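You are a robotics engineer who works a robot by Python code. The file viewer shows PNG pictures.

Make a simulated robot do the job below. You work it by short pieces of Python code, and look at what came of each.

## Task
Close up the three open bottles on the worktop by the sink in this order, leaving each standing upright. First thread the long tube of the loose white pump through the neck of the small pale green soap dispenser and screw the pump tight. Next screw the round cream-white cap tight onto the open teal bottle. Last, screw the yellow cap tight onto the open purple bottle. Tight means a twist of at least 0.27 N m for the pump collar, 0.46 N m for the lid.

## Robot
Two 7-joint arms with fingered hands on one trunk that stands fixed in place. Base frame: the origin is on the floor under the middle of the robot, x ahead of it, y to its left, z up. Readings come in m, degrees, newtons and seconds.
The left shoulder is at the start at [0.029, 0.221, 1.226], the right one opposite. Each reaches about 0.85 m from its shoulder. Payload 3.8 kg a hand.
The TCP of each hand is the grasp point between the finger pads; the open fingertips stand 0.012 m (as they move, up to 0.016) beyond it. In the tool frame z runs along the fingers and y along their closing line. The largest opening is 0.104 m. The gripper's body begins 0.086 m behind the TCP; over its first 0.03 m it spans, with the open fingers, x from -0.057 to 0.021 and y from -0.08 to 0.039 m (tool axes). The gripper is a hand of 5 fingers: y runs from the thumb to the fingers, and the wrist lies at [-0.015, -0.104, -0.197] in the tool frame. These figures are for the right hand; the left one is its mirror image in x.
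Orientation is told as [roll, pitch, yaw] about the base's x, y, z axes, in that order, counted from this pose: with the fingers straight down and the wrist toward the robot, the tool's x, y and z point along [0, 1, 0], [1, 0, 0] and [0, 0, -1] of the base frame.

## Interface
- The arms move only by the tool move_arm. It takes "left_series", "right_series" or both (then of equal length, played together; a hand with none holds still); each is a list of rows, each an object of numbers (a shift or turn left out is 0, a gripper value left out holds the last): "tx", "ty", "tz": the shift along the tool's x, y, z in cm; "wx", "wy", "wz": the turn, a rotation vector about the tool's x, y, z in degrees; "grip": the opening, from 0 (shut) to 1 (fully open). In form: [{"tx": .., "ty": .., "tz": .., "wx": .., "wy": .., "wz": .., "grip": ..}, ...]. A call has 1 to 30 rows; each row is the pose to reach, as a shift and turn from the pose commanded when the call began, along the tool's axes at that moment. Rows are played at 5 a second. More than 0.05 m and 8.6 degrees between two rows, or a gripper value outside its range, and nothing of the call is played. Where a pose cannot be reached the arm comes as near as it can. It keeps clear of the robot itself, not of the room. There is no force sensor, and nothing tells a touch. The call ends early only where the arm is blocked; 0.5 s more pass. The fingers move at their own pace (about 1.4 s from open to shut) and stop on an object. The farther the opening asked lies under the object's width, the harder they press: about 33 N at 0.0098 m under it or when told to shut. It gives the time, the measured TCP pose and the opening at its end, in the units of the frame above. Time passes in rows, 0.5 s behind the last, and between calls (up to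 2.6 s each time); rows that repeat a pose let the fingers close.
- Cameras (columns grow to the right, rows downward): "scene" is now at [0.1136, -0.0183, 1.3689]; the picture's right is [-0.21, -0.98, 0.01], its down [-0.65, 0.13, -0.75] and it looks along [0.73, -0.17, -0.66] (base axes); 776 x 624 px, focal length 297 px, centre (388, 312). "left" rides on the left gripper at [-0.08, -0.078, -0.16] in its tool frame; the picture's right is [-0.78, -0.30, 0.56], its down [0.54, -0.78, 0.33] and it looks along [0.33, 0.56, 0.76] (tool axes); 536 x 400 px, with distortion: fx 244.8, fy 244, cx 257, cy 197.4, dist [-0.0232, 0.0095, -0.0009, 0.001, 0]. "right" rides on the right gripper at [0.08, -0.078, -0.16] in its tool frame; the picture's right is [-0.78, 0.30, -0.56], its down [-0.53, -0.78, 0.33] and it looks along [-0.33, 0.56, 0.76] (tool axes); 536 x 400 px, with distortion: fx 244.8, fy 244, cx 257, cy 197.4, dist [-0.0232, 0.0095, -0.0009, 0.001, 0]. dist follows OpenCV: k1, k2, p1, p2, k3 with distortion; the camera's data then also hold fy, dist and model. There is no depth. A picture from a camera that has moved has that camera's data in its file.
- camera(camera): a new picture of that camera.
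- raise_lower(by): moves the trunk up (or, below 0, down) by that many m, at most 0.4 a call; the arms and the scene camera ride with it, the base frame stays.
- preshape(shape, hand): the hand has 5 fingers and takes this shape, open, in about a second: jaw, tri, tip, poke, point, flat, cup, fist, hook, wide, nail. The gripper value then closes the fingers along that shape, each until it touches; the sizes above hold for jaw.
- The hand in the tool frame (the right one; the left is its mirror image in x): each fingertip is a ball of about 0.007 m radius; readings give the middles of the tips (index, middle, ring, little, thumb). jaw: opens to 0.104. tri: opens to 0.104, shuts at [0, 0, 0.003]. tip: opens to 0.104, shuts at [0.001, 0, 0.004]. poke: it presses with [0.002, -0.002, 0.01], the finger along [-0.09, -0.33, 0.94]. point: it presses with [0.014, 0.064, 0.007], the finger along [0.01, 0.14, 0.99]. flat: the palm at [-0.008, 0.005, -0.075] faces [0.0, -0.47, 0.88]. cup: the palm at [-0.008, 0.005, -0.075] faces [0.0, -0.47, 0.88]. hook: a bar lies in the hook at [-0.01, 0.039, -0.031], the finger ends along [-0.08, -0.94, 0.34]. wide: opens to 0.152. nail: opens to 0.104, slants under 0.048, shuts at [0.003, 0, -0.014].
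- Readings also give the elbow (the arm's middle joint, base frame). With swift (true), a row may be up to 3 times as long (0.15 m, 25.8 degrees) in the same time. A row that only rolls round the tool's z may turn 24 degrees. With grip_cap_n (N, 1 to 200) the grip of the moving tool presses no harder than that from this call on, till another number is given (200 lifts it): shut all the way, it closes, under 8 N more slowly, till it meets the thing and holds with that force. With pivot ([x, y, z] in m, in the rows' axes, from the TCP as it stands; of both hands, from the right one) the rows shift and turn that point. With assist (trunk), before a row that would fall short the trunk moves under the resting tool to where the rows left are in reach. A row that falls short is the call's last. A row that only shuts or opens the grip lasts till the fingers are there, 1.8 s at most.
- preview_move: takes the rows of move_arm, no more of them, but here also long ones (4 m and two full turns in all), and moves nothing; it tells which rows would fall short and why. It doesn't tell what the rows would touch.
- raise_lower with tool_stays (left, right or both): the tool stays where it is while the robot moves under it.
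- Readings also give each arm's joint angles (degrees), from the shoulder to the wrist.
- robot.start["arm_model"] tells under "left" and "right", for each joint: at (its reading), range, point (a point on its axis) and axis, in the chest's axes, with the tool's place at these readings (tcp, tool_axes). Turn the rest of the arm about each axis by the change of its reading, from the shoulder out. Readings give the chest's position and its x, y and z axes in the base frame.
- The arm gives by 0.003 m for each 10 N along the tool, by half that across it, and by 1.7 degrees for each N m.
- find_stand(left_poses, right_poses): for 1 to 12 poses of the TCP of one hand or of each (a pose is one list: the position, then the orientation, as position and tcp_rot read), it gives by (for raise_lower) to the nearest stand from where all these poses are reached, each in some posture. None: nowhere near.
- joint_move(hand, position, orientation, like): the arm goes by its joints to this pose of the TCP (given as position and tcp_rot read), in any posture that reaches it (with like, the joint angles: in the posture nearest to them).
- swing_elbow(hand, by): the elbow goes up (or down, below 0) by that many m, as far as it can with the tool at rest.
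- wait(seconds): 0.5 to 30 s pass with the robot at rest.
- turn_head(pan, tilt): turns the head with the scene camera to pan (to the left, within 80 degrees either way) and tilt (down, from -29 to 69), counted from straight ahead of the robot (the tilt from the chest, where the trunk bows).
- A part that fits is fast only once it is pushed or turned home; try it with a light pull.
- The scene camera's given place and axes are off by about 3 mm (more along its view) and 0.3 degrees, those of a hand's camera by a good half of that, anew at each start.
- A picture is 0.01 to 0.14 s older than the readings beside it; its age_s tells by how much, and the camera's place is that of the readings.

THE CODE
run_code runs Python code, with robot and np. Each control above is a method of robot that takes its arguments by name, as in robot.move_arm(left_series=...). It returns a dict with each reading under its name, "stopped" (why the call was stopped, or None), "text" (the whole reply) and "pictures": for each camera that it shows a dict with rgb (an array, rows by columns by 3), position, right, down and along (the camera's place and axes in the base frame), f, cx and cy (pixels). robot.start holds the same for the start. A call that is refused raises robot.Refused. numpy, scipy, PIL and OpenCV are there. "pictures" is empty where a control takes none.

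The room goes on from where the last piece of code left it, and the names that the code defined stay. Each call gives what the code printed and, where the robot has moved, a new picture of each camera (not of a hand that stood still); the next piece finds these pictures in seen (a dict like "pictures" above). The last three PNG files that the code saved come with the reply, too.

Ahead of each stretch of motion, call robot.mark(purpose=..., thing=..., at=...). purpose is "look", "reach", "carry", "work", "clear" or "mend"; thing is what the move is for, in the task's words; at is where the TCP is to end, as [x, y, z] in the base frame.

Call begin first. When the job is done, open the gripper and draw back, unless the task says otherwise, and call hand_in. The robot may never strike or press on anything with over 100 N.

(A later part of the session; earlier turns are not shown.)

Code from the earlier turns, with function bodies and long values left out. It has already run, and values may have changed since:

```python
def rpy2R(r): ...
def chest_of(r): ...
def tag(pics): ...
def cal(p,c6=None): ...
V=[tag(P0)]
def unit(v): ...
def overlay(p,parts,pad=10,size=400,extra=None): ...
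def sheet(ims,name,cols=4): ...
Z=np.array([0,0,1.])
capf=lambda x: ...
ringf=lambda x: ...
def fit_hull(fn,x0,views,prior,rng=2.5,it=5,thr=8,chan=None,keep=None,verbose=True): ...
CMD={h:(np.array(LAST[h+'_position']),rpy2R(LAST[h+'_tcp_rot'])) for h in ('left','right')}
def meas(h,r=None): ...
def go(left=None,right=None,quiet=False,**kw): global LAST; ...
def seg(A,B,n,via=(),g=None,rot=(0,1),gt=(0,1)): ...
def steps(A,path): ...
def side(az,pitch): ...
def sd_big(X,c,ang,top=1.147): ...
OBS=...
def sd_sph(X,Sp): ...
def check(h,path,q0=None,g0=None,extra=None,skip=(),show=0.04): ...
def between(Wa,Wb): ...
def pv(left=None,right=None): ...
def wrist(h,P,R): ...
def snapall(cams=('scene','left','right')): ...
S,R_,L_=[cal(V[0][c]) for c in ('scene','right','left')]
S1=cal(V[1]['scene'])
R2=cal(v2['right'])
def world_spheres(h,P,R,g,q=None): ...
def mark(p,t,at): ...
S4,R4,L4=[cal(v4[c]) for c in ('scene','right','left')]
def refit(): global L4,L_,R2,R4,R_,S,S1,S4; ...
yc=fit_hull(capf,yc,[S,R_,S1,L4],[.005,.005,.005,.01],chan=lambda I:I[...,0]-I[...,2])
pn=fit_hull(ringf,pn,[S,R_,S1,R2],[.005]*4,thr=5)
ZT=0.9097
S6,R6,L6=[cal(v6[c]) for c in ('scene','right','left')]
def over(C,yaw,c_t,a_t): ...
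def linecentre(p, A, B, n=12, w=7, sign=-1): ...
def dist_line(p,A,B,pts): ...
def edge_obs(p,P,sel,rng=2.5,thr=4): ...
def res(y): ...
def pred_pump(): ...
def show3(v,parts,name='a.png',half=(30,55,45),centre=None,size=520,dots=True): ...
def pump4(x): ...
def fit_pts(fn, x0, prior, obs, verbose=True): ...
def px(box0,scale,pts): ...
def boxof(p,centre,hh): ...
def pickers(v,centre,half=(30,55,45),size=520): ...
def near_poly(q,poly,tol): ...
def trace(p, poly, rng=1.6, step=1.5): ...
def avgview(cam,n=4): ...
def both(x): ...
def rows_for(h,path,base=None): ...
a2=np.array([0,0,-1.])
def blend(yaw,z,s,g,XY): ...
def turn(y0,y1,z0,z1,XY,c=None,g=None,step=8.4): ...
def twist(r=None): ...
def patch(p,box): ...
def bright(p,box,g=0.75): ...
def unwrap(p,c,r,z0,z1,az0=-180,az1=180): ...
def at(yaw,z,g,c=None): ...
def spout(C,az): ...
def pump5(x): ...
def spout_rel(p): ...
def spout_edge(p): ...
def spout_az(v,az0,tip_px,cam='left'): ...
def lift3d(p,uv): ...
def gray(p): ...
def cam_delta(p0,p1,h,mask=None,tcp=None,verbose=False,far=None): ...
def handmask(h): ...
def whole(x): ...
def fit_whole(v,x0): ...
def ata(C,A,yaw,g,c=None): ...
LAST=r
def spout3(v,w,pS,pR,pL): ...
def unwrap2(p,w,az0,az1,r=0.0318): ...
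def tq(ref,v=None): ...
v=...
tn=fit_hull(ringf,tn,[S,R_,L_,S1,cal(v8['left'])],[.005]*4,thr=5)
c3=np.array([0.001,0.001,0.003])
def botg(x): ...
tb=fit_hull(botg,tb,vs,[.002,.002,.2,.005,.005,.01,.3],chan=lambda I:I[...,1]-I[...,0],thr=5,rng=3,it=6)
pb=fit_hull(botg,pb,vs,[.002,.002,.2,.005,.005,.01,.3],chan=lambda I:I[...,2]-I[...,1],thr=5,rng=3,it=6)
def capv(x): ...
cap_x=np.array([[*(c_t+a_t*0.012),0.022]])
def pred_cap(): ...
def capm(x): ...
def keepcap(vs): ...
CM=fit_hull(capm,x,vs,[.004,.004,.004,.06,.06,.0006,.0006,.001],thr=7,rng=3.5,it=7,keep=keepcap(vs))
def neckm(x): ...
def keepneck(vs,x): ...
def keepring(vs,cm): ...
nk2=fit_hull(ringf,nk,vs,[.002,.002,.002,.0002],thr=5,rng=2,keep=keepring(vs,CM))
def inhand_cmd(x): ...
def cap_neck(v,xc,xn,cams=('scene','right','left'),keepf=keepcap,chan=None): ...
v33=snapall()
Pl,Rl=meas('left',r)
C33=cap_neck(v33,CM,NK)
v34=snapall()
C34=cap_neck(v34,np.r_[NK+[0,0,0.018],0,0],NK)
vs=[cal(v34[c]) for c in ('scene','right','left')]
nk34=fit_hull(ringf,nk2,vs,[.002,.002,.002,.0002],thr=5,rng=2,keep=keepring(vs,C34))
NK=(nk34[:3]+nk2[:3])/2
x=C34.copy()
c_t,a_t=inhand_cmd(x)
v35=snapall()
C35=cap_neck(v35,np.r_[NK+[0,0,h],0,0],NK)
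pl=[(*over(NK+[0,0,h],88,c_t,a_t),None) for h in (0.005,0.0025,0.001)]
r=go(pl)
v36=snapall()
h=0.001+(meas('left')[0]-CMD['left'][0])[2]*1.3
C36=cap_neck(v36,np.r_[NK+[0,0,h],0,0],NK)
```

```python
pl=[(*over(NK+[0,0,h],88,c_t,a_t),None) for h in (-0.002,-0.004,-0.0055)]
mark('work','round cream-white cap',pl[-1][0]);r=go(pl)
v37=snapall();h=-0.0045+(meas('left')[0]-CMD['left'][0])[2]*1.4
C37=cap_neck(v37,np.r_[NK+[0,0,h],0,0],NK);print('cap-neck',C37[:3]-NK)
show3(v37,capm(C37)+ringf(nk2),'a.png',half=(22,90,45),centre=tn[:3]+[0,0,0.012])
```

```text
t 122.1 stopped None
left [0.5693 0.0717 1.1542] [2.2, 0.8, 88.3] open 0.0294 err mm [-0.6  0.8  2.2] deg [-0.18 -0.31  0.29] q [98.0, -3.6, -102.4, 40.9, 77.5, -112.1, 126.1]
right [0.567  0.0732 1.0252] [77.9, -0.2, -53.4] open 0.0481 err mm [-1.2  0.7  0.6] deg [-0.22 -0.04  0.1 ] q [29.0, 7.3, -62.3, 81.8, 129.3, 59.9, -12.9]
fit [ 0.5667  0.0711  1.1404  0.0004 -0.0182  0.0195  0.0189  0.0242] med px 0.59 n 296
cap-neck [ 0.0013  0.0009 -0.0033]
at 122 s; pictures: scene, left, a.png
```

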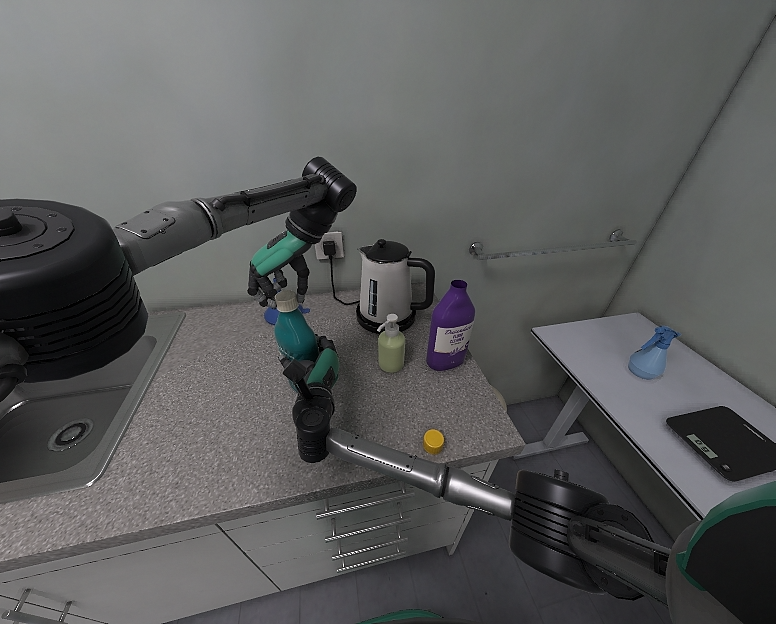

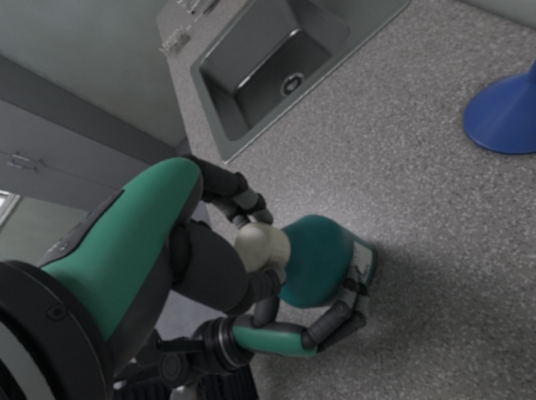

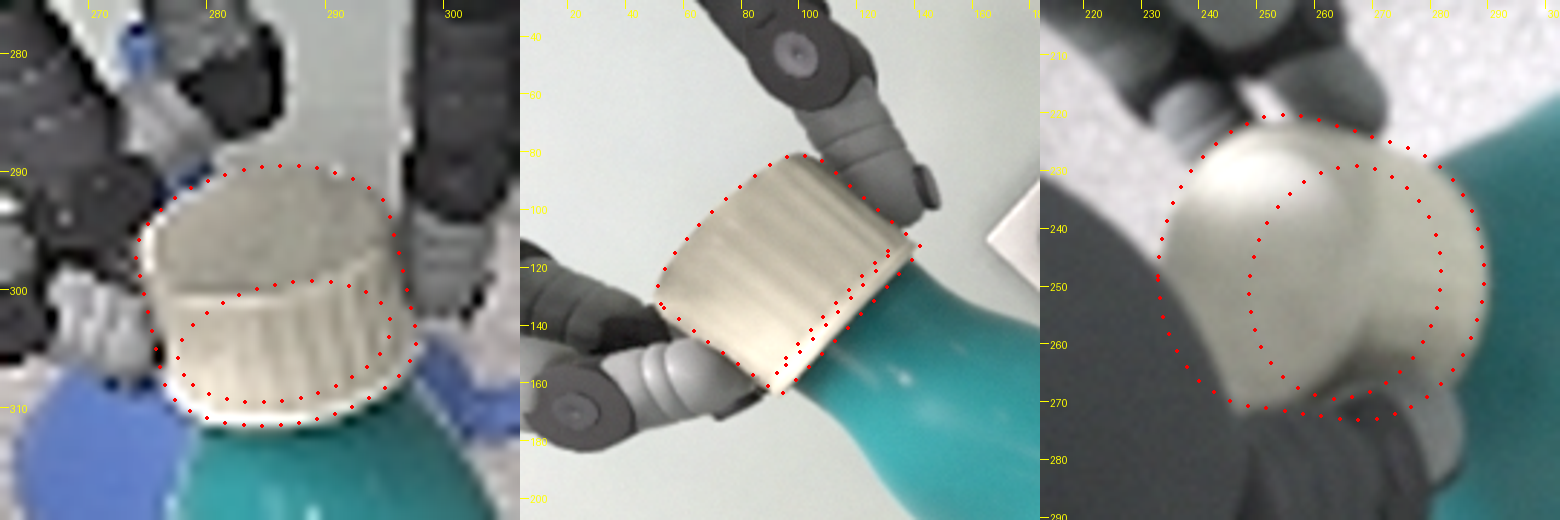

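```python
NK[:2]=[0.5661,0.0707]
x=C37.copy();x[2]=NK[2]-0.0045;x[3:5]*=0.5;c_t,a_t=inhand_cmd(x);print(c_t,a_t)
ys=88-198*np.array([0.025]+list(np.linspace(0.065,0.975,23))+[1.0])
pl=[(*over(NK+[0,0,-0.0058-0.0025*(88-y)/198],y,c_t,a_t),None) for y in ys]
Wl,ql=check('left',pl,skip=('teal',));between(Wl,[world_spheres('right',*meas('right'),0.5,LAST['right_joint angles'])])
print(steps(CMD['left'],pl));t=pv(pl);print(t)
mR=handmask('right');mR[:250,:300]=0;mR[:175,360:475]=0;vref=v34
if t==['every row is in reach']:
    mark('work','round cream-white cap',pl[-1][0]);r=go(pl);print(r['left_fingertips'])
    v38=snapall();print(tq(vref,v38))
    C38=cap_neck(v38,np.r_[NK+[0,0,-0.006],0,0],NK);print('cap-neck',C38[:3]-NK)
    show3(v38,capm(C38)+ringf(nk2),'a.png',half=(22,90,45),centre=tn[:3]+[0,0,0.012])
```

```text
[0.0026 0.0002 0.0129] [ 0.0434 -0.02   -0.9989]
left ik worst 0.0000 q [ 85.  18. -72.  46. 110. -91. -82.] {}
hand-hand 0.0881 21
(np.float64(0.0016), np.float64(8.2))
['every row is in reach']
t 127.6 stopped None
left [0.562  0.0712 1.1514] [2.6, 0.9, -110.1] open 0.0287 err mm [-1.2 -0.6  3.2] deg [-0.27 -0.02 -0.13] q [88.1, 18.8, -79.6, 46.5, 117.2, -88.1, -82.7]
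right [0.5667 0.0732 1.0254] [77.7, -0.4, -53.6] open 0.0481 err mm [-1.5  0.7  0.8] deg [-0.5  0.  -0.1] q [29.0, 7.1, -62.4, 81.5, 129.1, 60.0, -12.8]
[[-0.01, 0.0191, 0.0029], [0.0099, 0.0215, 0.0034], [0.0258, -0.0041, -0.0659], [0.0374, -0.0052, -0.0712], [0.0001, -0.024, 0.0035]]
(array([ 0.02, -0.08,  0.13, -0.11, -0.03, -0.06]), np.float64(0.04))
fit [ 0.5664  0.069   1.1383 -0.0117  0.0026  0.0198  0.0202  0.0239] med px 0.22 n 227
cap-neck [ 0.0003 -0.0017 -0.0054]
at 128 s; pictures: scene, left, a.png
```

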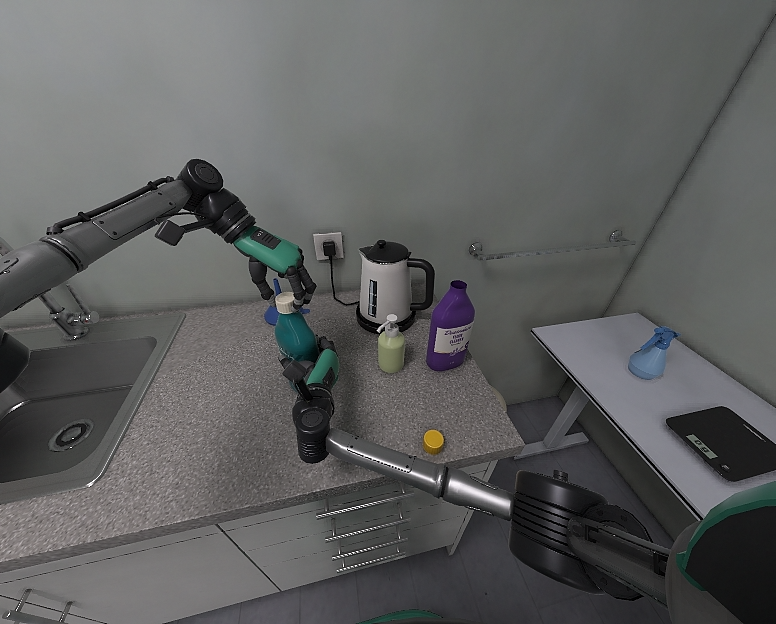

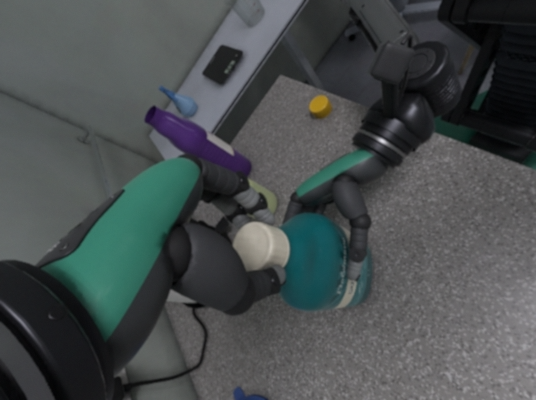

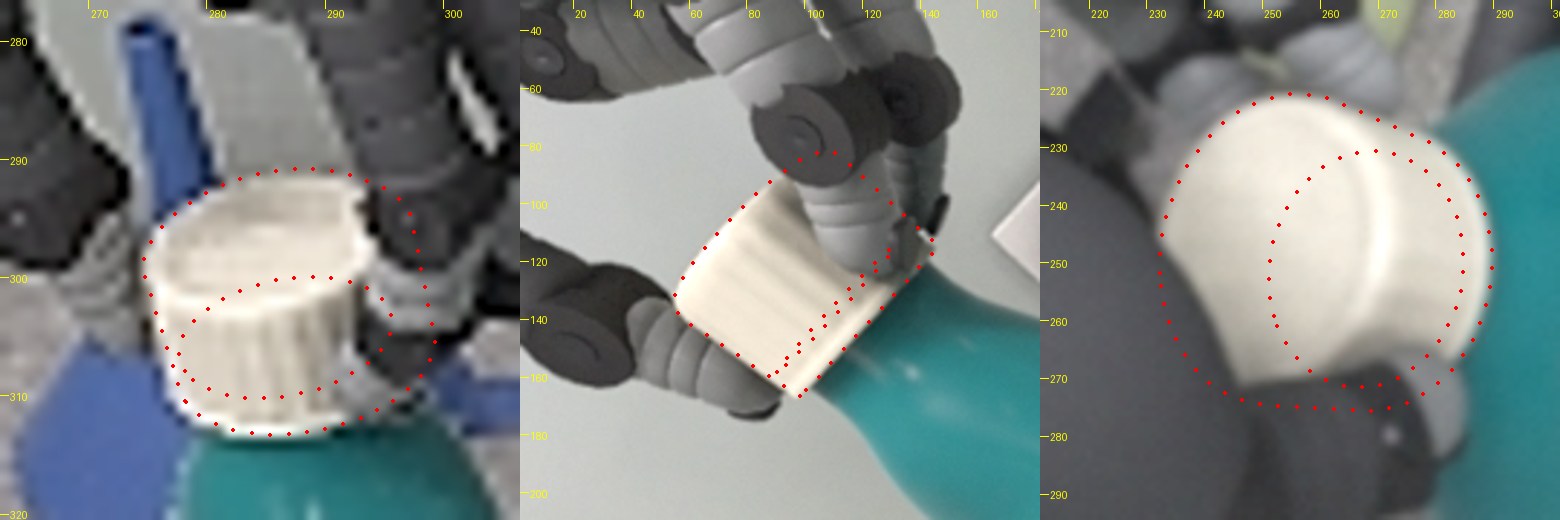

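```python
cK=np.array([0.0015,0.0,0.0145])
def capat(B,yaw,g=None): return (*over(B,yaw,cK,a2),g)
def regrip(B,y0,y1,gopen=0.56):
    A=CMD['left'];P=np.array([B[0],B[1],B[2]+cK[2]+0.001])
    pl=[(A[0]+[0,0,0.0015],A[1],0.42),(P,rpy2R([0,0,y0+5]),gopen)]
    n=int(np.ceil((y1-5-y0-5)/22.5));t=np.linspace(0,1,n+1)[1:]
    pl+=[(P,rpy2R([0,0,y0+5+(y1-10-y0)*s]),gopen) for s in t]
    return pl+[capat(B,y1,0.45)]+[capat(B,y1,g) for g in (0.3,0.15,0.0,0.0)]
def capturn(B,y0,y1,pitch=0.0036,step=8.4):
    n=int(np.ceil(abs(y1-y0)/step));return [capat(B+[0,0,-pitch*(y0-y)/360],y) for y in np.linspace(y0,y1,n+1)[1:]]
B=np.array([0.5664,0.0705,1.1380])
pl=regrip(B,-110,88);print(len(pl),pv(pl))
mark('reach','round cream-white cap',pl[-1][0]);r=go(pl);print(r['left_fingertips'],tq(vref));yaw=88;TOT=198
def screw(chunks,lim=0.15,thing='round cream-white cap'):
    global yaw,B,TOT,v
    mark('work',thing,CMD['left'][0])
    for d in chunks:
        pl=capturn(B,yaw,yaw-d);r=go(pl,quiet=True);yaw-=d;TOT+=d;B=B+[0,0,-0.0036*d/360]
        v=snapall();T=tq(vref,v);print(TOT,yaw,T,twist(),np.round((meas('left')[0]-CMD['left'][0])*1000,1),[r['left_fingertips'][i] for i in (0,1,4)])
        if r['stopped'] or T[1]>lim: break
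screw([84,38,38,38])
show3(v,[],'a.png',half=(22,90,45),centre=tn[:3]+[0,0,0.008])
```

```text
16 ['every row is in reach']
t 132.4 stopped None
left [0.5665 0.0699 1.1519] [0.3, 0.1, 87.9] open 0.0294 err mm [-1.4 -0.5 -0.6] deg [-0.09  0.3  -0.1 ] q [98.0, -1.6, -102.0, 46.0, 76.4, -111.8, 129.6]
right [0.5668 0.0735 1.0251] [77.8, -0.3, -53.5] open 0.0482 err mm [-1.4  1.   0.5] deg [-0.36 -0.02 -0.  ] q [29.0, 7.1, -62.4, 81.4, 129.0, 59.9, -12.7]
[[-0.009, 0.0221, 0.0027], [0.0091, 0.0243, 0.0029], [0.0248, -0.0063, -0.0641], [0.0363, -0.0071, -0.0702], [0.0004, -0.0229, 0.002]] (array([-0.  ,  0.47, -0.11, -0.15, -0.  ,  0.05]), np.float64(-0.03))
282 4 (array([ 0.71, -0.61, -0.17, -0.07,  0.19, -0.75]), np.float64(0.44)) [0.7, -0.8] [ 0.4 -0.8 -0.6] [[-0.008, 0.0244, 0.0039], [0.0114, 0.0214, 0.004], [-0.008, -0.0223, 0.0025]]
at 135 s; pictures: scene, left, a.png
```

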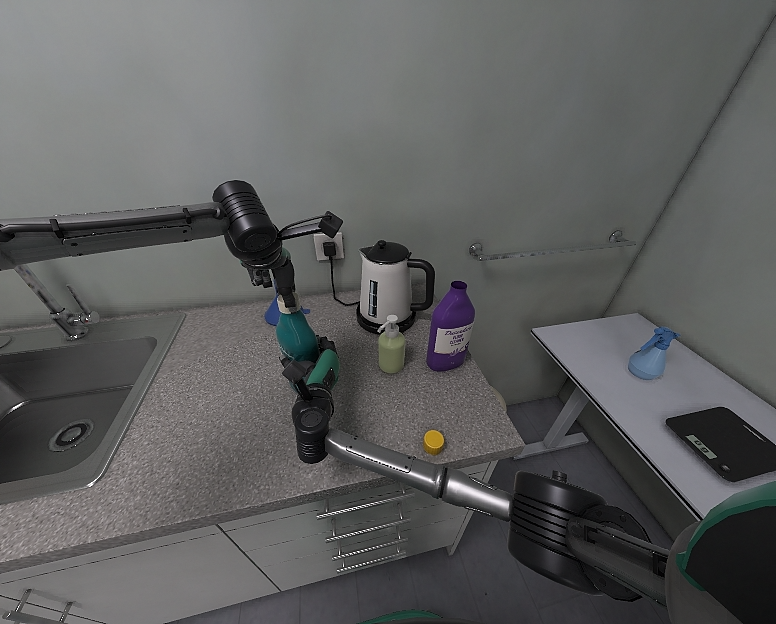

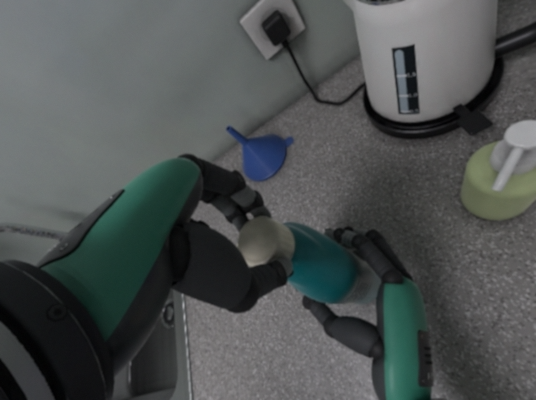

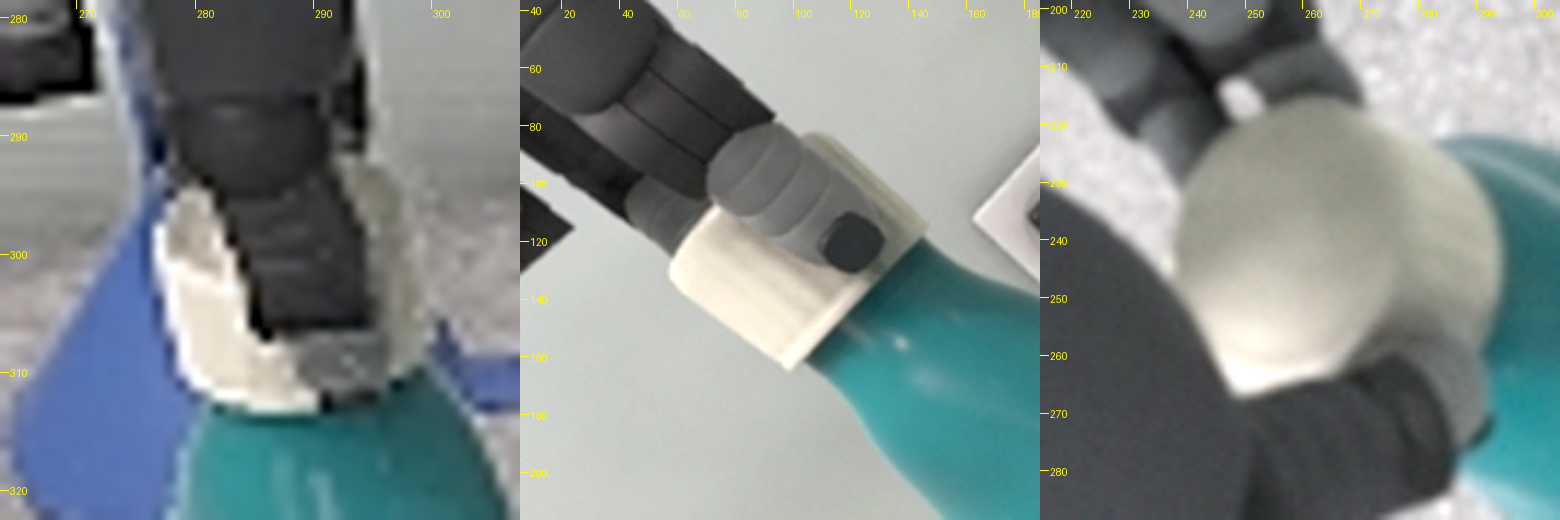

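```python
screw([14,14],lim=0.62)
show3(v,[],'a.png',half=(22,90,45),centre=tn[:3]+[0,0,0.008])
```

```text
296 -10 (array([ 0.25, -0.03, -0.2 , -0.12,  0.21, -0.99]), np.float64(0.58)) [1.1, -1.2] [ 0.7 -1.2 -0.5] [[-0.0064, 0.0243, 0.0023], [0.0115, 0.0218, 0.0028], [-0.0065, -0.0211, 0.0014]]
310 -24 (array([ 0.79,  0.54, -0.12, -0.15,  0.16, -1.05]), np.float64(0.62)) [1.3, -1.2] [ 0.9 -1.3 -0.4] [[-0.0097, 0.0216, 0.0029], [0.0107, 0.0226, 0.0029], [-0.0085, -0.0197, 0.0018]]
at 137 s; pictures: scene, left, a.png
```

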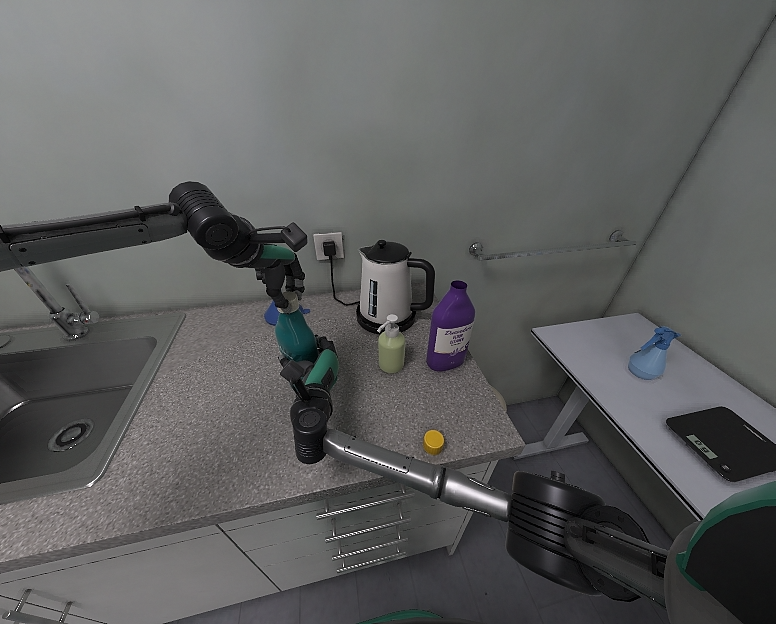

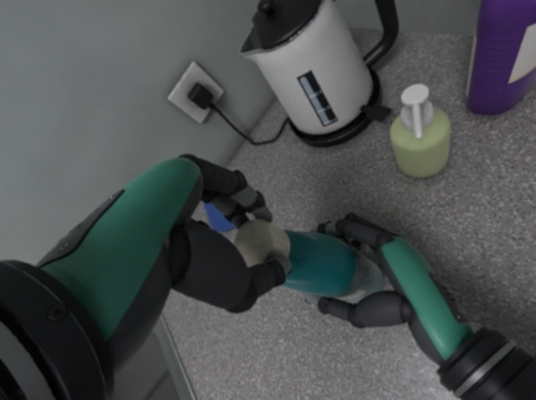

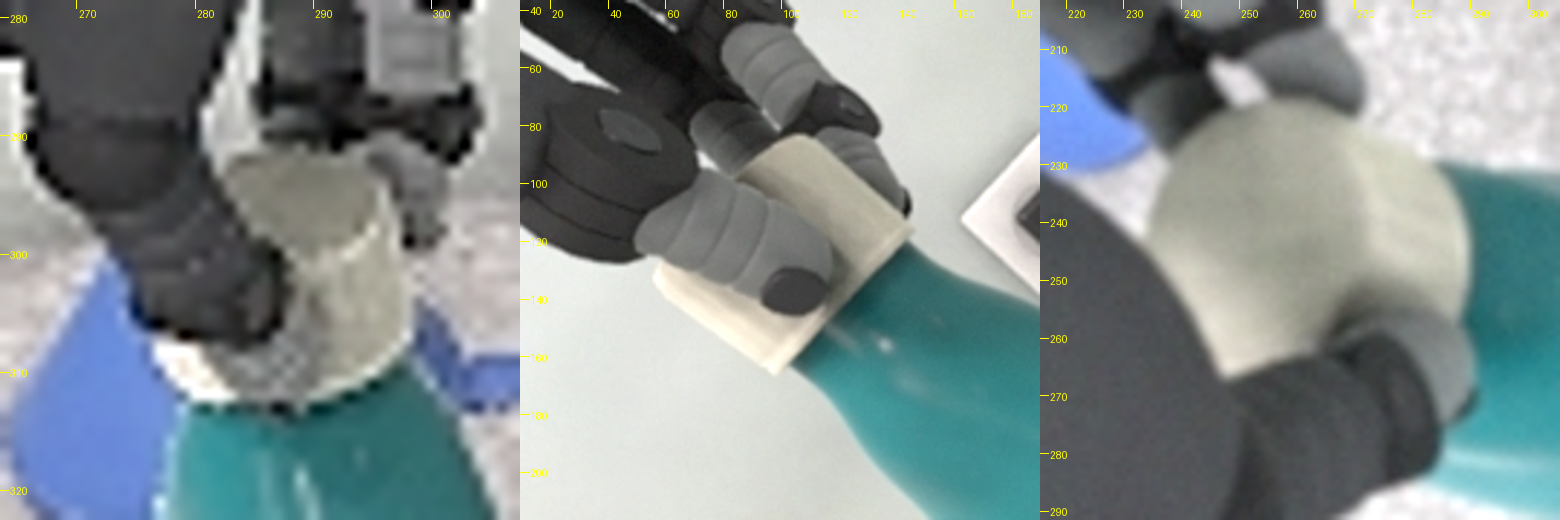

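```python
refit();vs=[S,R_,S1,R2]
pn=fit_hull(ringf,pn,vs,[.005]*4,thr=5);pb[:2]=pn[:2]
yc=fit_hull(capf,yc,[S,R_,S1,L4,L6,cal(v38['left'])],[.005,.005,.002,.002],chan=lambda I:I[...,0]-I[...,2])
OBS['teal']=lambda X:sd_big(X,tb,tb[2],1.163)
RP=side(93,18);PP=np.r_[pb[:2],1.03]+0.002*RP[:,2];PPpre=PP+[0.002,-0.072,0.05]
A=CMD['right']
pr=[(*A,0.6),(*A,0.75),(*A,0.85)]+seg(A,(PPpre,RP),27,via=[A[0]-A[1][:,2]*0.17,[0.36,-0.12,1.08],[0.38,-0.40,1.13],[0.54,-0.42,1.12]],g=0.9,rot=(0.15,0.85))
AL=CMD['left'];upL=(AL[0]+[0,0,0.045],AL[1])
preY=over([yc[0],yc[1],ZT+0.0125+0.05],-5,c3,a2)
pl=[(*AL,0.3),(*AL,0.5),(AL[0]+[0,0,0.004],AL[1],0.56),(AL[0]+[0,0,0.018],AL[1],0.56),(AL[0]+[-0.002,0,0.034],AL[1],0.56)]
pl+=seg(pl[-1][:2],preY,25,via=[AL[0]+[-0.01,0,0.10],[0.50,0.04,1.27],[0.40,-0.02,1.22],preY[0]+[0,0.02,0.1]],g=0.55)
Wl,ql=check('left',pl);Wr,qr=check('right',pr);between(Wl,Wr);print(steps(AL,pl),steps(A,pr),len(pl),len(pr))
pr2=seg((PPpre,RP),(PP,RP),7,via=[PP+[0,-0.035,0.012]],g=0.88);Wr2,qr2=check('right',pr2,q0=qr)
print(pv(pl,pr));print(pv(pl[1::2]+[(*over([yc[0],yc[1],ZT+0.0125],-5,c3,a2),None)],pr[1::2]+pr2[::2]))
```

```text
fit [ 0.571  -0.2759  1.1426  0.0166] med px 0.21 n 128
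fit [ 0.3657 -0.1714  0.0185  0.024 ] med px 0.38 n 320
left ik worst 0.0000 q [  76.   -5. -105.   92.   38.  -83.  102.] {'teal': (-0.0045, 0, 44), 'ycap': (0.0352, 29, 17)}
right ik worst 0.0582 q [-63. 140.  -7.  66.  75.  68. 118.] {'teal': (0.0014, 0, 17), 'purple': (0.0331, 29, 8)}
hand-hand 0.095 1
(np.float64(0.0306), np.float64(0.9)) (np.float64(0.0332), np.float64(3.8)) 30 30
right ik worst 0.0776 q [-63. 140.   1.  82.  74.  55. 111.] {'purple': (0.0105, 6, 2)}
['every row is in reach']
['every row is in reach']
at 137 s; pictures: scene
```

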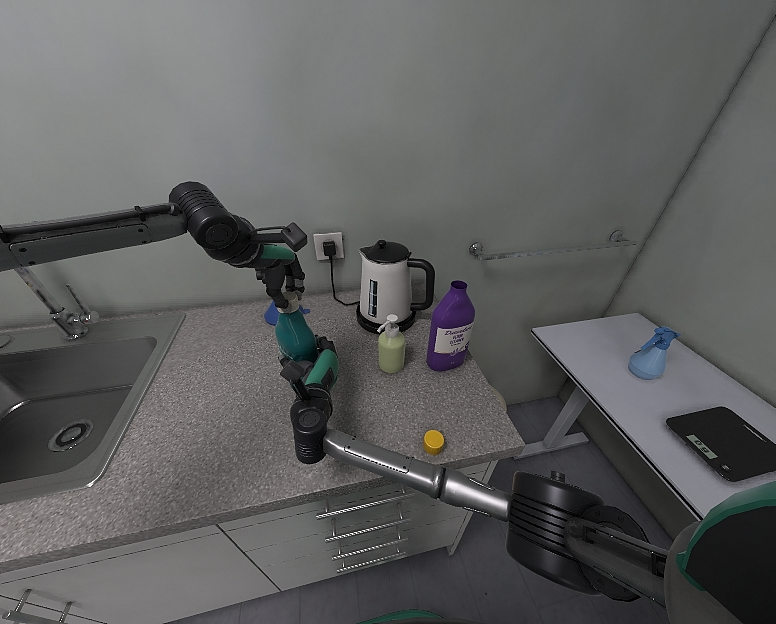

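```python
SH=chest_of(LAST)[0]+[0.04,-0.221,0]
def mk(via,rot):
    return [(*A,None),(*A,None),(*A,0.62),(*A,0.8)]+seg(A,(PPpre,RP),26,via=via,g=0.88,rot=rot)
for via,rot in (([A[0]-A[1][:,2]*0.17,[0.36,-0.12,1.08],[0.38,-0.40,1.13],[0.54,-0.42,1.12]],(0.15,0.85)),
                ([A[0]-A[1][:,2]*0.16,[0.42,-0.10,1.04],[0.38,-0.36,1.06],[0.53,-0.43,1.09]],(0.15,0.8)),
                ([A[0]-A[1][:,2]*0.15,[0.43,-0.08,1.03],[0.40,-0.30,1.03],[0.46,-0.44,1.07]],(0.12,0.7))):
    pr=mk(via,rot);print([round(float(np.linalg.norm(wrist('right',P,R)-SH)),2) for P,R,g in pr][4::2],steps(A,pr))
    Wr,qr=check('right',pr[3:]);between(Wl[3:],Wr)
    RW=side(68,18);PW=np.array([0.44,-0.105,1.03])
    carry=seg((PP,RP),(PW,RW),5,via=[[0.47,-0.26,1.04]])
    print(pv(right=pr[3::2]+pr2[::2]+carry+carry[::-1][1:]+[(PP,RP,None),(PPpre,RP,None)]))
```

```text
[0.49, 0.45, 0.4, 0.35, 0.31, 0.3, 0.34, 0.4, 0.47, 0.53, 0.58, 0.6, 0.6] (np.float64(0.0344), np.float64(3.9))
right ik worst 0.0589 q [-62. 130.   8.  68.  56.  58. 122.] {'teal': (0.0088, 0, 41), 'purple': (0.0324, 26, 8)}
hand-hand 0.1067 0
['every row is in reach']
[0.49, 0.46, 0.42, 0.37, 0.34, 0.34, 0.37, 0.43, 0.49, 0.55, 0.58, 0.6, 0.6] (np.float64(0.0331), np.float64(4.2))
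right ik worst 0.0000 q [ 57.  52. -66.  40. -18.  67. 156.] {'teal': (0.0088, 0, 41), 'purple': (0.0253, 17, 8)}
hand-hand 0.1067 0
['every row is in reach']
[0.49, 0.46, 0.42, 0.38, 0.36, 0.36, 0.39, 0.44, 0.51, 0.54, 0.57, 0.59, 0.6] (np.float64(0.0321), np.float64(4.7))
right ik worst 0.0000 q [ 42.  36.  -2.  40. 104. -80. -12.] {'teal': (0.0088, 0, 41), 'purple': (0.0275, 18, 8)}
hand-hand 0.1067 0
['every row is in reach']
at 137 s; pictures: scene
```

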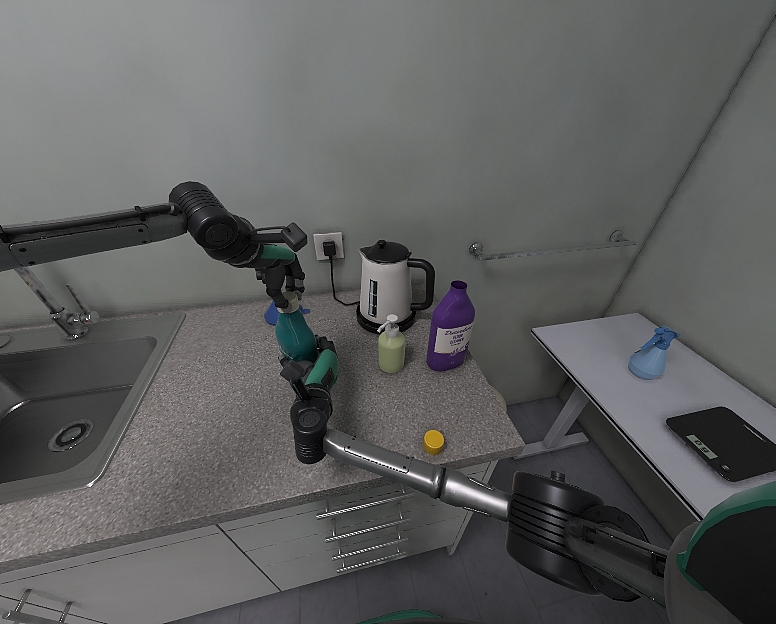

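```python
pr=mk([A[0]-A[1][:,2]*0.15,[0.425,-0.08,1.03],[0.39,-0.31,1.03],[0.455,-0.445,1.07]],(0.12,0.7))
Wr,qr=check('right',pr[3:]);t=pv(pl,pr);print(t)
if t==['every row is in reach']:
    mark('reach','purple bottle',PP);r=go(pl,pr)
```

```text
right ik worst 0.0000 q [ 60.  53. -73.  40. -13.  66. 154.] {'teal': (0.0088, 0, 41), 'purple': (0.0302, 24, 8)}
['every row is in reach']
t 144.1 stopped None
left [ 0.3636 -0.172   0.9739] [-0.2, 0.0, -5.0] open 0.0565 err mm [-1.   0.3 -0.4] deg [-0.2   0.02 -0.  ] q [78.3, -4.8, -106.3, 92.8, 39.3, -82.2, 103.5]
right [ 0.5735 -0.3454  1.0805] [71.9, 0.2, 3.1] open 0.0904 err mm [0.6 0.6 1.1] deg [-0.11  0.19  0.1 ] q [58.4, 53.1, -69.7, 41.0, -16.0, 65.9, 155.3]
at 144 s; pictures: scene, right, left
```

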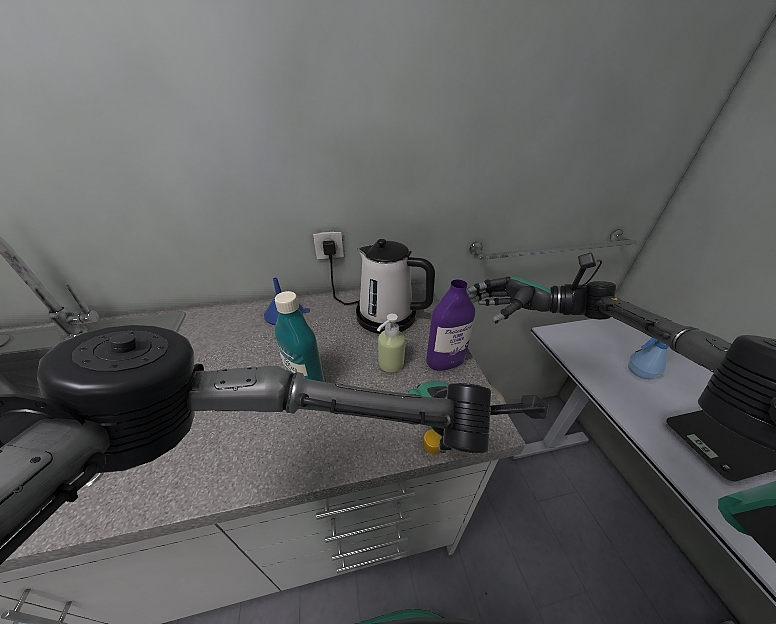

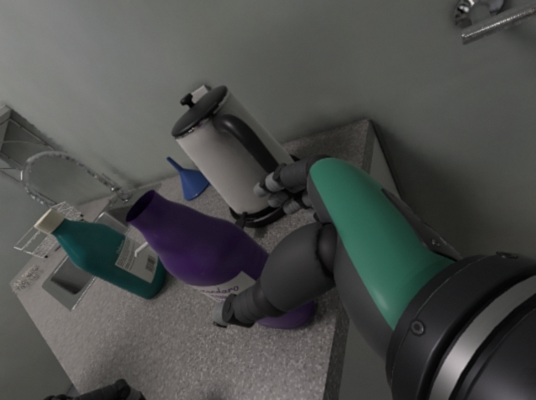

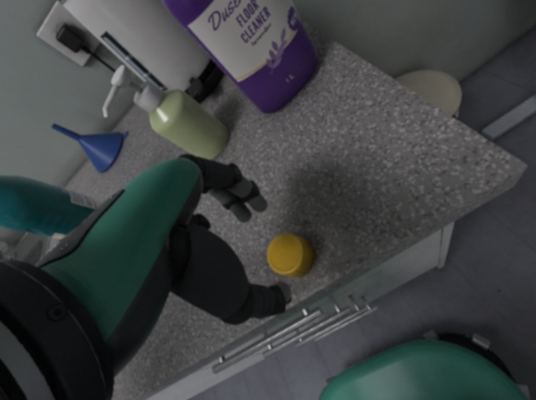

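```python
V.append(tag(seen));v39=V[-1];S39,R39,L39=[cal(v39[c]) for c in ('scene','right','left')]
y39=fit_hull(capf,yc,[L39],[.003,.003,.0008,.0005],chan=lambda I:I[...,0]-I[...,2],thr=10)
p39=fit_hull(ringf,pn,[R39,S39],[.003,.003,.002,.0003],thr=5)
vs=[S39,R39];C39=fit_hull(capm,np.r_[0.5664,0.0705,1.138,0,0,CM[5:]],vs,[.004,.004,.003,.05,.05,.0002,.0002,.0003],thr=7,rng=3,keep=keepcap(vs))
pbb=fit_hull(botg,pb,[S39,R39,L39,S,R_],[.002,.002,.1,.001,.001,.003,.1],chan=lambda I:I[...,2]-I[...,1],thr=5,rng=3);print(np.degrees(pbb[2]))
sheet([overlay(L39,capf(y39),size=400),overlay(R39,botg(pb)+ringf(p39),size=400),overlay(S39,capm(C39),size=400,pad=15),overlay(R39,capm(C39),size=400,pad=15)],'a.png',4)
```

```text
fit [ 0.366  -0.1714  0.0191  0.0236] med px 0.13 n 78
fit [ 0.5712 -0.2736  1.1443  0.0166] med px 0.11 n 88
fit [0.5668 0.0696 1.1369 0.0071 0.0951 0.02   0.019  0.0242] med px 0.32 n 104
fit [ 0.5706 -0.2754  1.6989  0.05    0.0285  0.1528  2.664 ] med px 0.46 n 805
97.34092975708948
at 144 s; pictures: a.png
```

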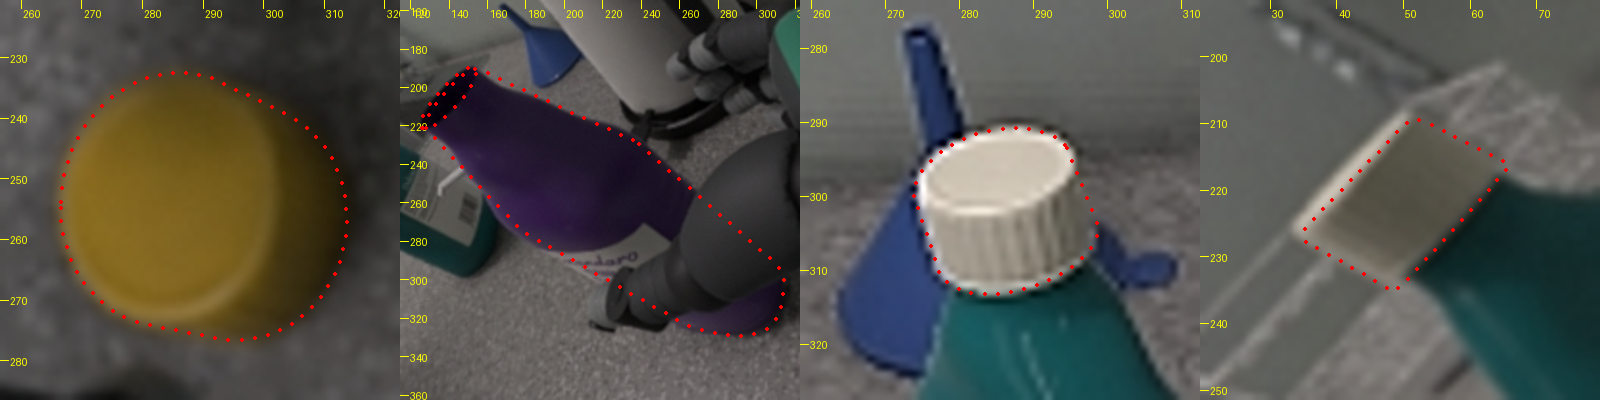

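```python
yc[:2]=[0.3660,-0.1714];pb[:2]=[0.5709,-0.2750];pb[2]=np.radians(95.5)
RP=side(95.5,18);PP=np.r_[pb[:2],1.028]+0.002*RP[:,2]
pr=seg(CMD['right'],(PP,RP),8,via=[PP+[0.003,-0.035,0.012]],g=0.88)+[(PP,RP,g) for g in (0.72,0.62,0.54,0.47,0.38,0.38)]
HC=over([yc[0]+0.0008,yc[1],ZT+0.0118],-5,c3,a2)
pl=seg(CMD['left'],HC,7,g=0.55)+[(*HC,g) for g in (0.55,0.44,0.36,0.28,0.2,0.15,0.15)]
Wl,ql=check('left',pl,skip=('ycap',));Wr,qr=check('right',pr[:8]);t=pv(pl,pr);print(t)
if t==['every row is in reach']:
    mark('reach','yellow cap',HC[0]);r=go(pl,pr);print(r['left_fingertips'],r['right_fingertips'])
```

```text
left ik worst 0.0000 q [ 58.  -3. -97.  87.  21. -84.  92.] {'table': (0.0038, 6, 17)}
right ik worst 0.0000 q [ 58.  50. -80.  46.  -6.  58. 147.] {'purple': (0.0106, 7, 41)}
['every row is in reach']
t 148.8 stopped None
left [ 0.3651 -0.173   0.9246] [-0.2, 0.1, -5.0] open 0.0311 err mm [-0.6 -0.7  1. ] deg [-0.19  0.12  0.  ] q [63.5, -3.7, -101.6, 86.7, 25.7, -82.3, 96.7]
right [ 0.5706 -0.2723  1.0268] [72.0, -0.1, 5.4] open 0.0482 err mm [-0.1  0.8 -0.6] deg [ 0.01 -0.1  -0.1 ] q [52.8, 48.7, -69.4, 46.5, -14.8, 58.4, 150.5]
[[-0.0098, 0.0237, 0.0035], [0.0098, 0.0255, 0.0035], [0.0248, -0.0046, -0.0653], [0.0368, -0.0055, -0.0699], [-0.0004, -0.0216, 0.0021]] [[0.006, 0.0356, 0.0039], [-0.0112, 0.0366, 0.0039], [-0.0279, 0.0358, 0.0004], [-0.0432, 0.038, -0.0103], [0.0004, -0.033, 0.0031]]
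at 149 s; pictures: scene, right, left
```

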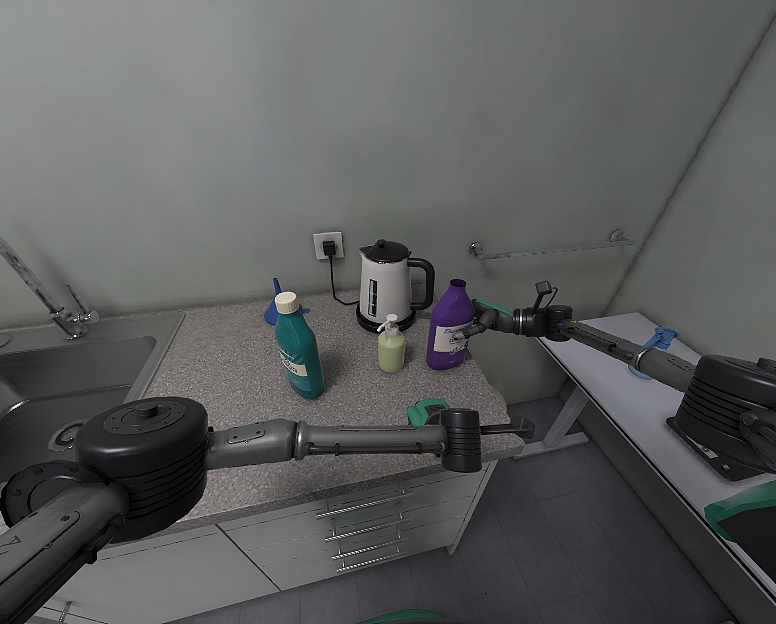

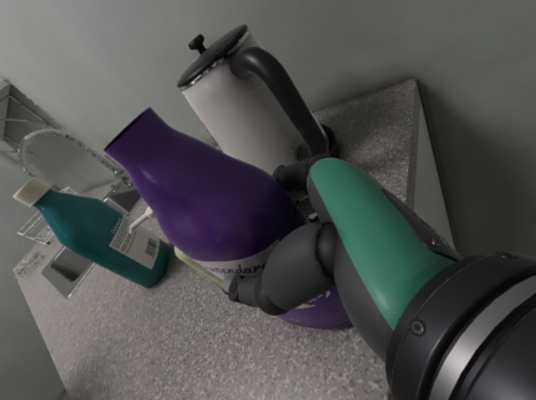

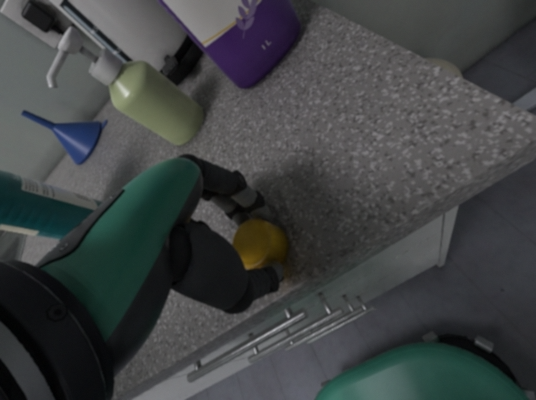

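```python
v40=snapall();S40,R40,L40=[cal(v40[c]) for c in ('scene','right','left')]
p40=fit_hull(ringf,[0.571,-0.275,1.1435,0.0166],[R40,S40],[.003,.003,.002,.0003],thr=5)
Pr,Rr=CMD['right'];nk_t=Rr.T@(p40[:3]-Pr);pa_t=Rr.T@Z;pu_t=Rr.T@np.array([np.cos(pb[2]),np.sin(pb[2]),0])
purple_x=np.array([[*(nk_t-pa_t*h+pu_t*s),0.03] for h in (0.09,0.13,0.17,0.20) for s in (-0.02,0.02)]+[[*(nk_t-pa_t*0.045),0.032],[*(nk_t-pa_t*0.005),0.02]])
Pl,Rl=meas('left');c_t=Rl.T@(np.r_[yc[:2],ZT]-Pl);a_t=Rl.T@Z;print(c_t)
OBS.pop('ycap',None);PURPLE=OBS.pop('purple');PP0=CMD['right']
WSp=np.array([0.445,-0.10]);RW=side(68,18);PW=np.r_[WSp,p40[2]]-RW@nk_t
A=CMD['right'];pr=[(*A,None)]*4+seg(A,(PW,RW),20,via=[A[0]+[-0.01,0,0.022],[0.45,-0.27,1.04],[0.44,-0.16,1.04],PW+[0,-0.005,0.022]])
for Y0 in (70,60):
    HL=over([*WSp,p40[2]+0.030],Y0,c_t,a_t)
    pl=seg(CMD['left'],HL,24,via=[CMD['left'][0]+[0,0.01,0.17],[0.39,-0.07,1.22],[0.43,-0.07,1.24],HL[0]+[0,0,0.03]],rot=(0.2,0.97))
    Wl,ql=check('left',pl,extra=cap_x);Wr,qr=check('right',pr,extra=purple_x);between(Wl,Wr)
    print([float(round((sd_sph(a[:,:3],b)-a[:,3]).min(),3)) for a,b in zip(Wl,Wr)],steps(CMD['left'],pl),steps(A,pr))
    tail=[(*over([*WSp,p40[2]-0.005],y,c_t,a_t),None) for y in range(Y0,-200,-20)]
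    print(pv(pl[1::2]+tail,pr[1::2]))
```

```text
fit [ 0.5726 -0.273   1.1439  0.0158] med px 0.34 n 107
[0.0017 0.0008 0.0158]
left ik worst 0.0000 q [ 113.  -18. -108.   60.   98. -109.  139.] {'table': (0.0084, 0, 76)}
right ik worst 0.0000 q [-15.  31. -13. 119.  38. -19.  65.] {'table': (0.0051, 23, 82)}
hand-hand 0.0048 23
[0.14, 0.137, 0.138, 0.143, 0.147, 0.149, 0.153, 0.154, 0.155, 0.15, 0.141, 0.129, 0.113, 0.096, 0.079, 0.061, 0.045, 0.032, 0.021, 0.014, 0.009, 0.007, 0.005, 0.005] (np.float64(0.0291), np.float64(5.1)) (np.float64(0.0201), np.float64(1.7))
['left hand would fall short: row 26 (row 26: joint 2, 6 at its end (1 is at the shoulder); short by 0.002 m and 20.0 degrees; no clear posture reaches the last pose from here; it does with the tool turned by [-5.0, -30.0, 0.0] degrees about the base axes; with assist the robot looks for a place from which the rows are in reach)']
left ik worst 0.0000 q [ 114.  -14. -107.   67.   94. -106.  133.] {'table': (0.0084, 0, 76)}
right ik worst 0.0000 q [-15.  31. -13. 119.  38. -19.  65.] {'table': (0.0051, 23, 82)}
hand-hand 0.0048 23
[0.14, 0.137, 0.138, 0.143, 0.147, 0.149, 0.153, 0.154, 0.155, 0.15, 0.141, 0.129, 0.113, 0.096, 0.078, 0.061, 0.045, 0.031, 0.021, 0.014, 0.009, 0.007, 0.005, 0.005] (np.float64(0.0291), np.float64(4.4)) (np.float64(0.0201), np.float64(1.7))
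['left hand would fall short: row 25 (row 25: joint 2, 6 at its end (1 is at the shoulder); short by 0.002 m and 10.0 degrees; no clear posture reaches the last pose from here; it does with the tool turned by [0.0, -30.0, 0.0] degrees about the base axes; with assist the robot looks for a place from which the rows are in reach)']
at 149 s; pictures: scene
```

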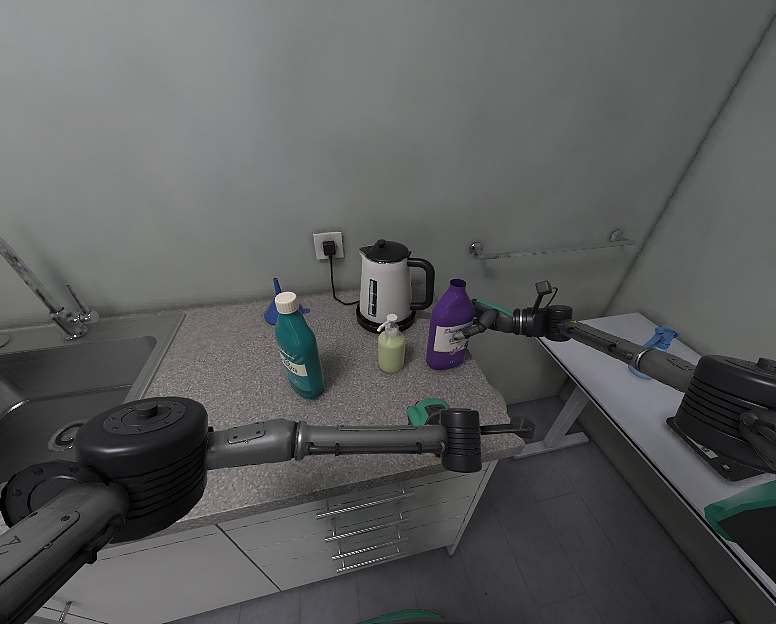

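```python
Y0=68;HL=over([*WSp,p40[2]+0.030],Y0,c_t,a_t)
pl=seg(CMD['left'],HL,24,via=[CMD['left'][0]+[0,0.01,0.17],[0.39,-0.07,1.22],[0.43,-0.07,1.25],HL[0]+[0,0,0.04]],rot=(0.2,0.97))
t=pv(pl,pr);print(t)
if t==['every row is in reach']:
    mark('carry','purple bottle',PW);r=go(pl,pr);print(r['left_fingertips'],r['right_fingertips'])
```

```text
['every row is in reach']
t 154.7 stopped None
left [ 0.4475 -0.1009  1.1899] [0.0, 0.1, 68.1] open 0.0308 err mm [1.2 0.4 0.2] deg [0.07 0.19 0.1 ] q [106.0, -15.3, -98.5, 60.7, 85.3, -115.3, 137.7]
right [ 0.443  -0.0998  1.0272] [72.1, -0.1, -22.0] open 0.0479 err mm [-0.3 -0.6 -0.2] deg [ 0.06 -0.13  0.  ] q [-10.4, 43.5, -22.3, 119.5, 9.4, -13.9, 103.8]
[[-0.0098, 0.0237, 0.0035], [0.0098, 0.0255, 0.0035], [0.0249, -0.0042, -0.0656], [0.0372, -0.0053, -0.0707], [-0.0007, -0.0202, 0.002]] [[0.0049, 0.036, 0.0038], [-0.0116, 0.0356, 0.0042], [-0.0279, 0.0358, 0.0004], [-0.0432, 0.038, -0.0103], [0.001, -0.0322, 0.0029]]
at 155 s; pictures: scene, right, left
```

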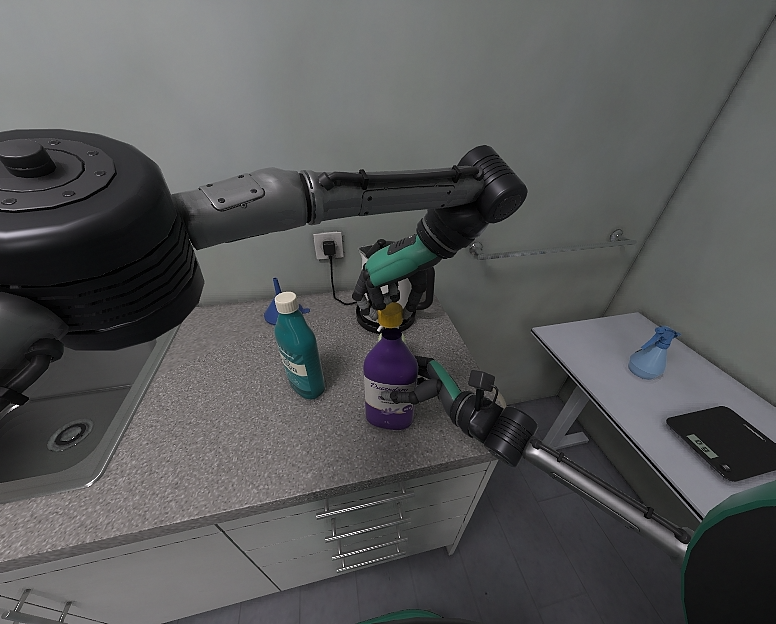

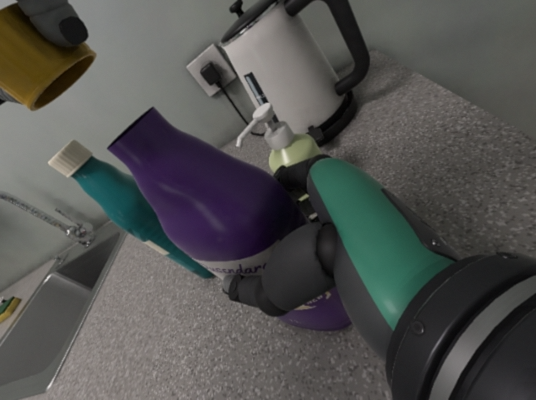

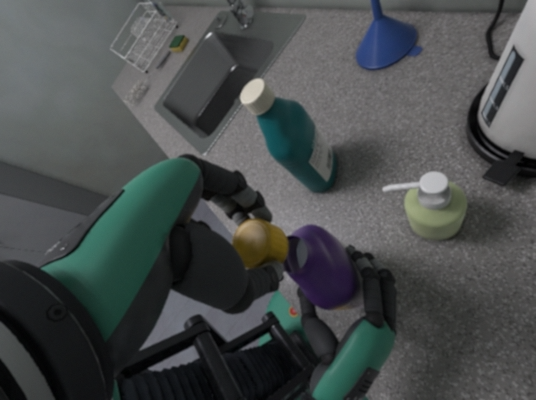

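```python
V.append(tag(seen));v41=V[-1];vs=[cal(v41[c]) for c in ('scene','right','left')];S41,R41,L41=vs
def keepy(vs):
    def k(vi,j,q,n):
        I=vs[vi]['rgb'].astype(float);H,W=I.shape[:2];a=np.clip(np.round(q-n*2).astype(int),0,[W-1,H-1]);p=I[a[:,1],a[:,0]];return (p[:,0]-p[:,2])/np.maximum(p[:,0],1)>0.3
    return k
YCH=lambda I:I[...,0]-I[...,2]
CY=fit_hull(capm,np.r_[pred_cap(),CM[5:]],vs,[.004,.004,.004,.06,.06,.0004,.0004,.0005],thr=6,rng=4,it=8,keep=keepy(vs),chan=YCH)
nkp=fit_hull(ringf,np.r_[WSp,1.1438,0.0165],vs,[.003,.003,.002,.0002],thr=5,rng=3,keep=keepring(vs,CY))
print('cap-neck',CY[:3]-nkp[:3])
show3(v41,capm(CY)+ringf(nkp),'a.png',half=(25,100,50),centre=nkp[:3]+[0,0,0.024])
vs2=[S41,R41,L41,S39];C41=fit_hull(capm,np.r_[0.5664,0.0705,1.138,0,0,CM[5:]],vs2,[.004,.004,.003,.05,.05,.0002,.0002,.0003],thr=7,rng=3,keep=keepcap(vs2))
sheet([overlay(p,capm(C41),size=400,pad=15) for p in vs2[:3]],'b.png',3)
```

```text
fit [ 0.4441 -0.0982  1.1756 -0.0063 -0.0129  0.0186  0.0192  0.0247] med px 0.26 n 222
fit [ 0.4473 -0.1025  1.1441  0.0164] med px 0.38 n 150
cap-neck [-0.0032  0.0043  0.0315]
fit [ 0.5652  0.0703  1.1375  0.0024 -0.0166  0.0196  0.0193  0.0242] med px 0.26 n 237
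at 155 s; pictures: a.png, b.png
```

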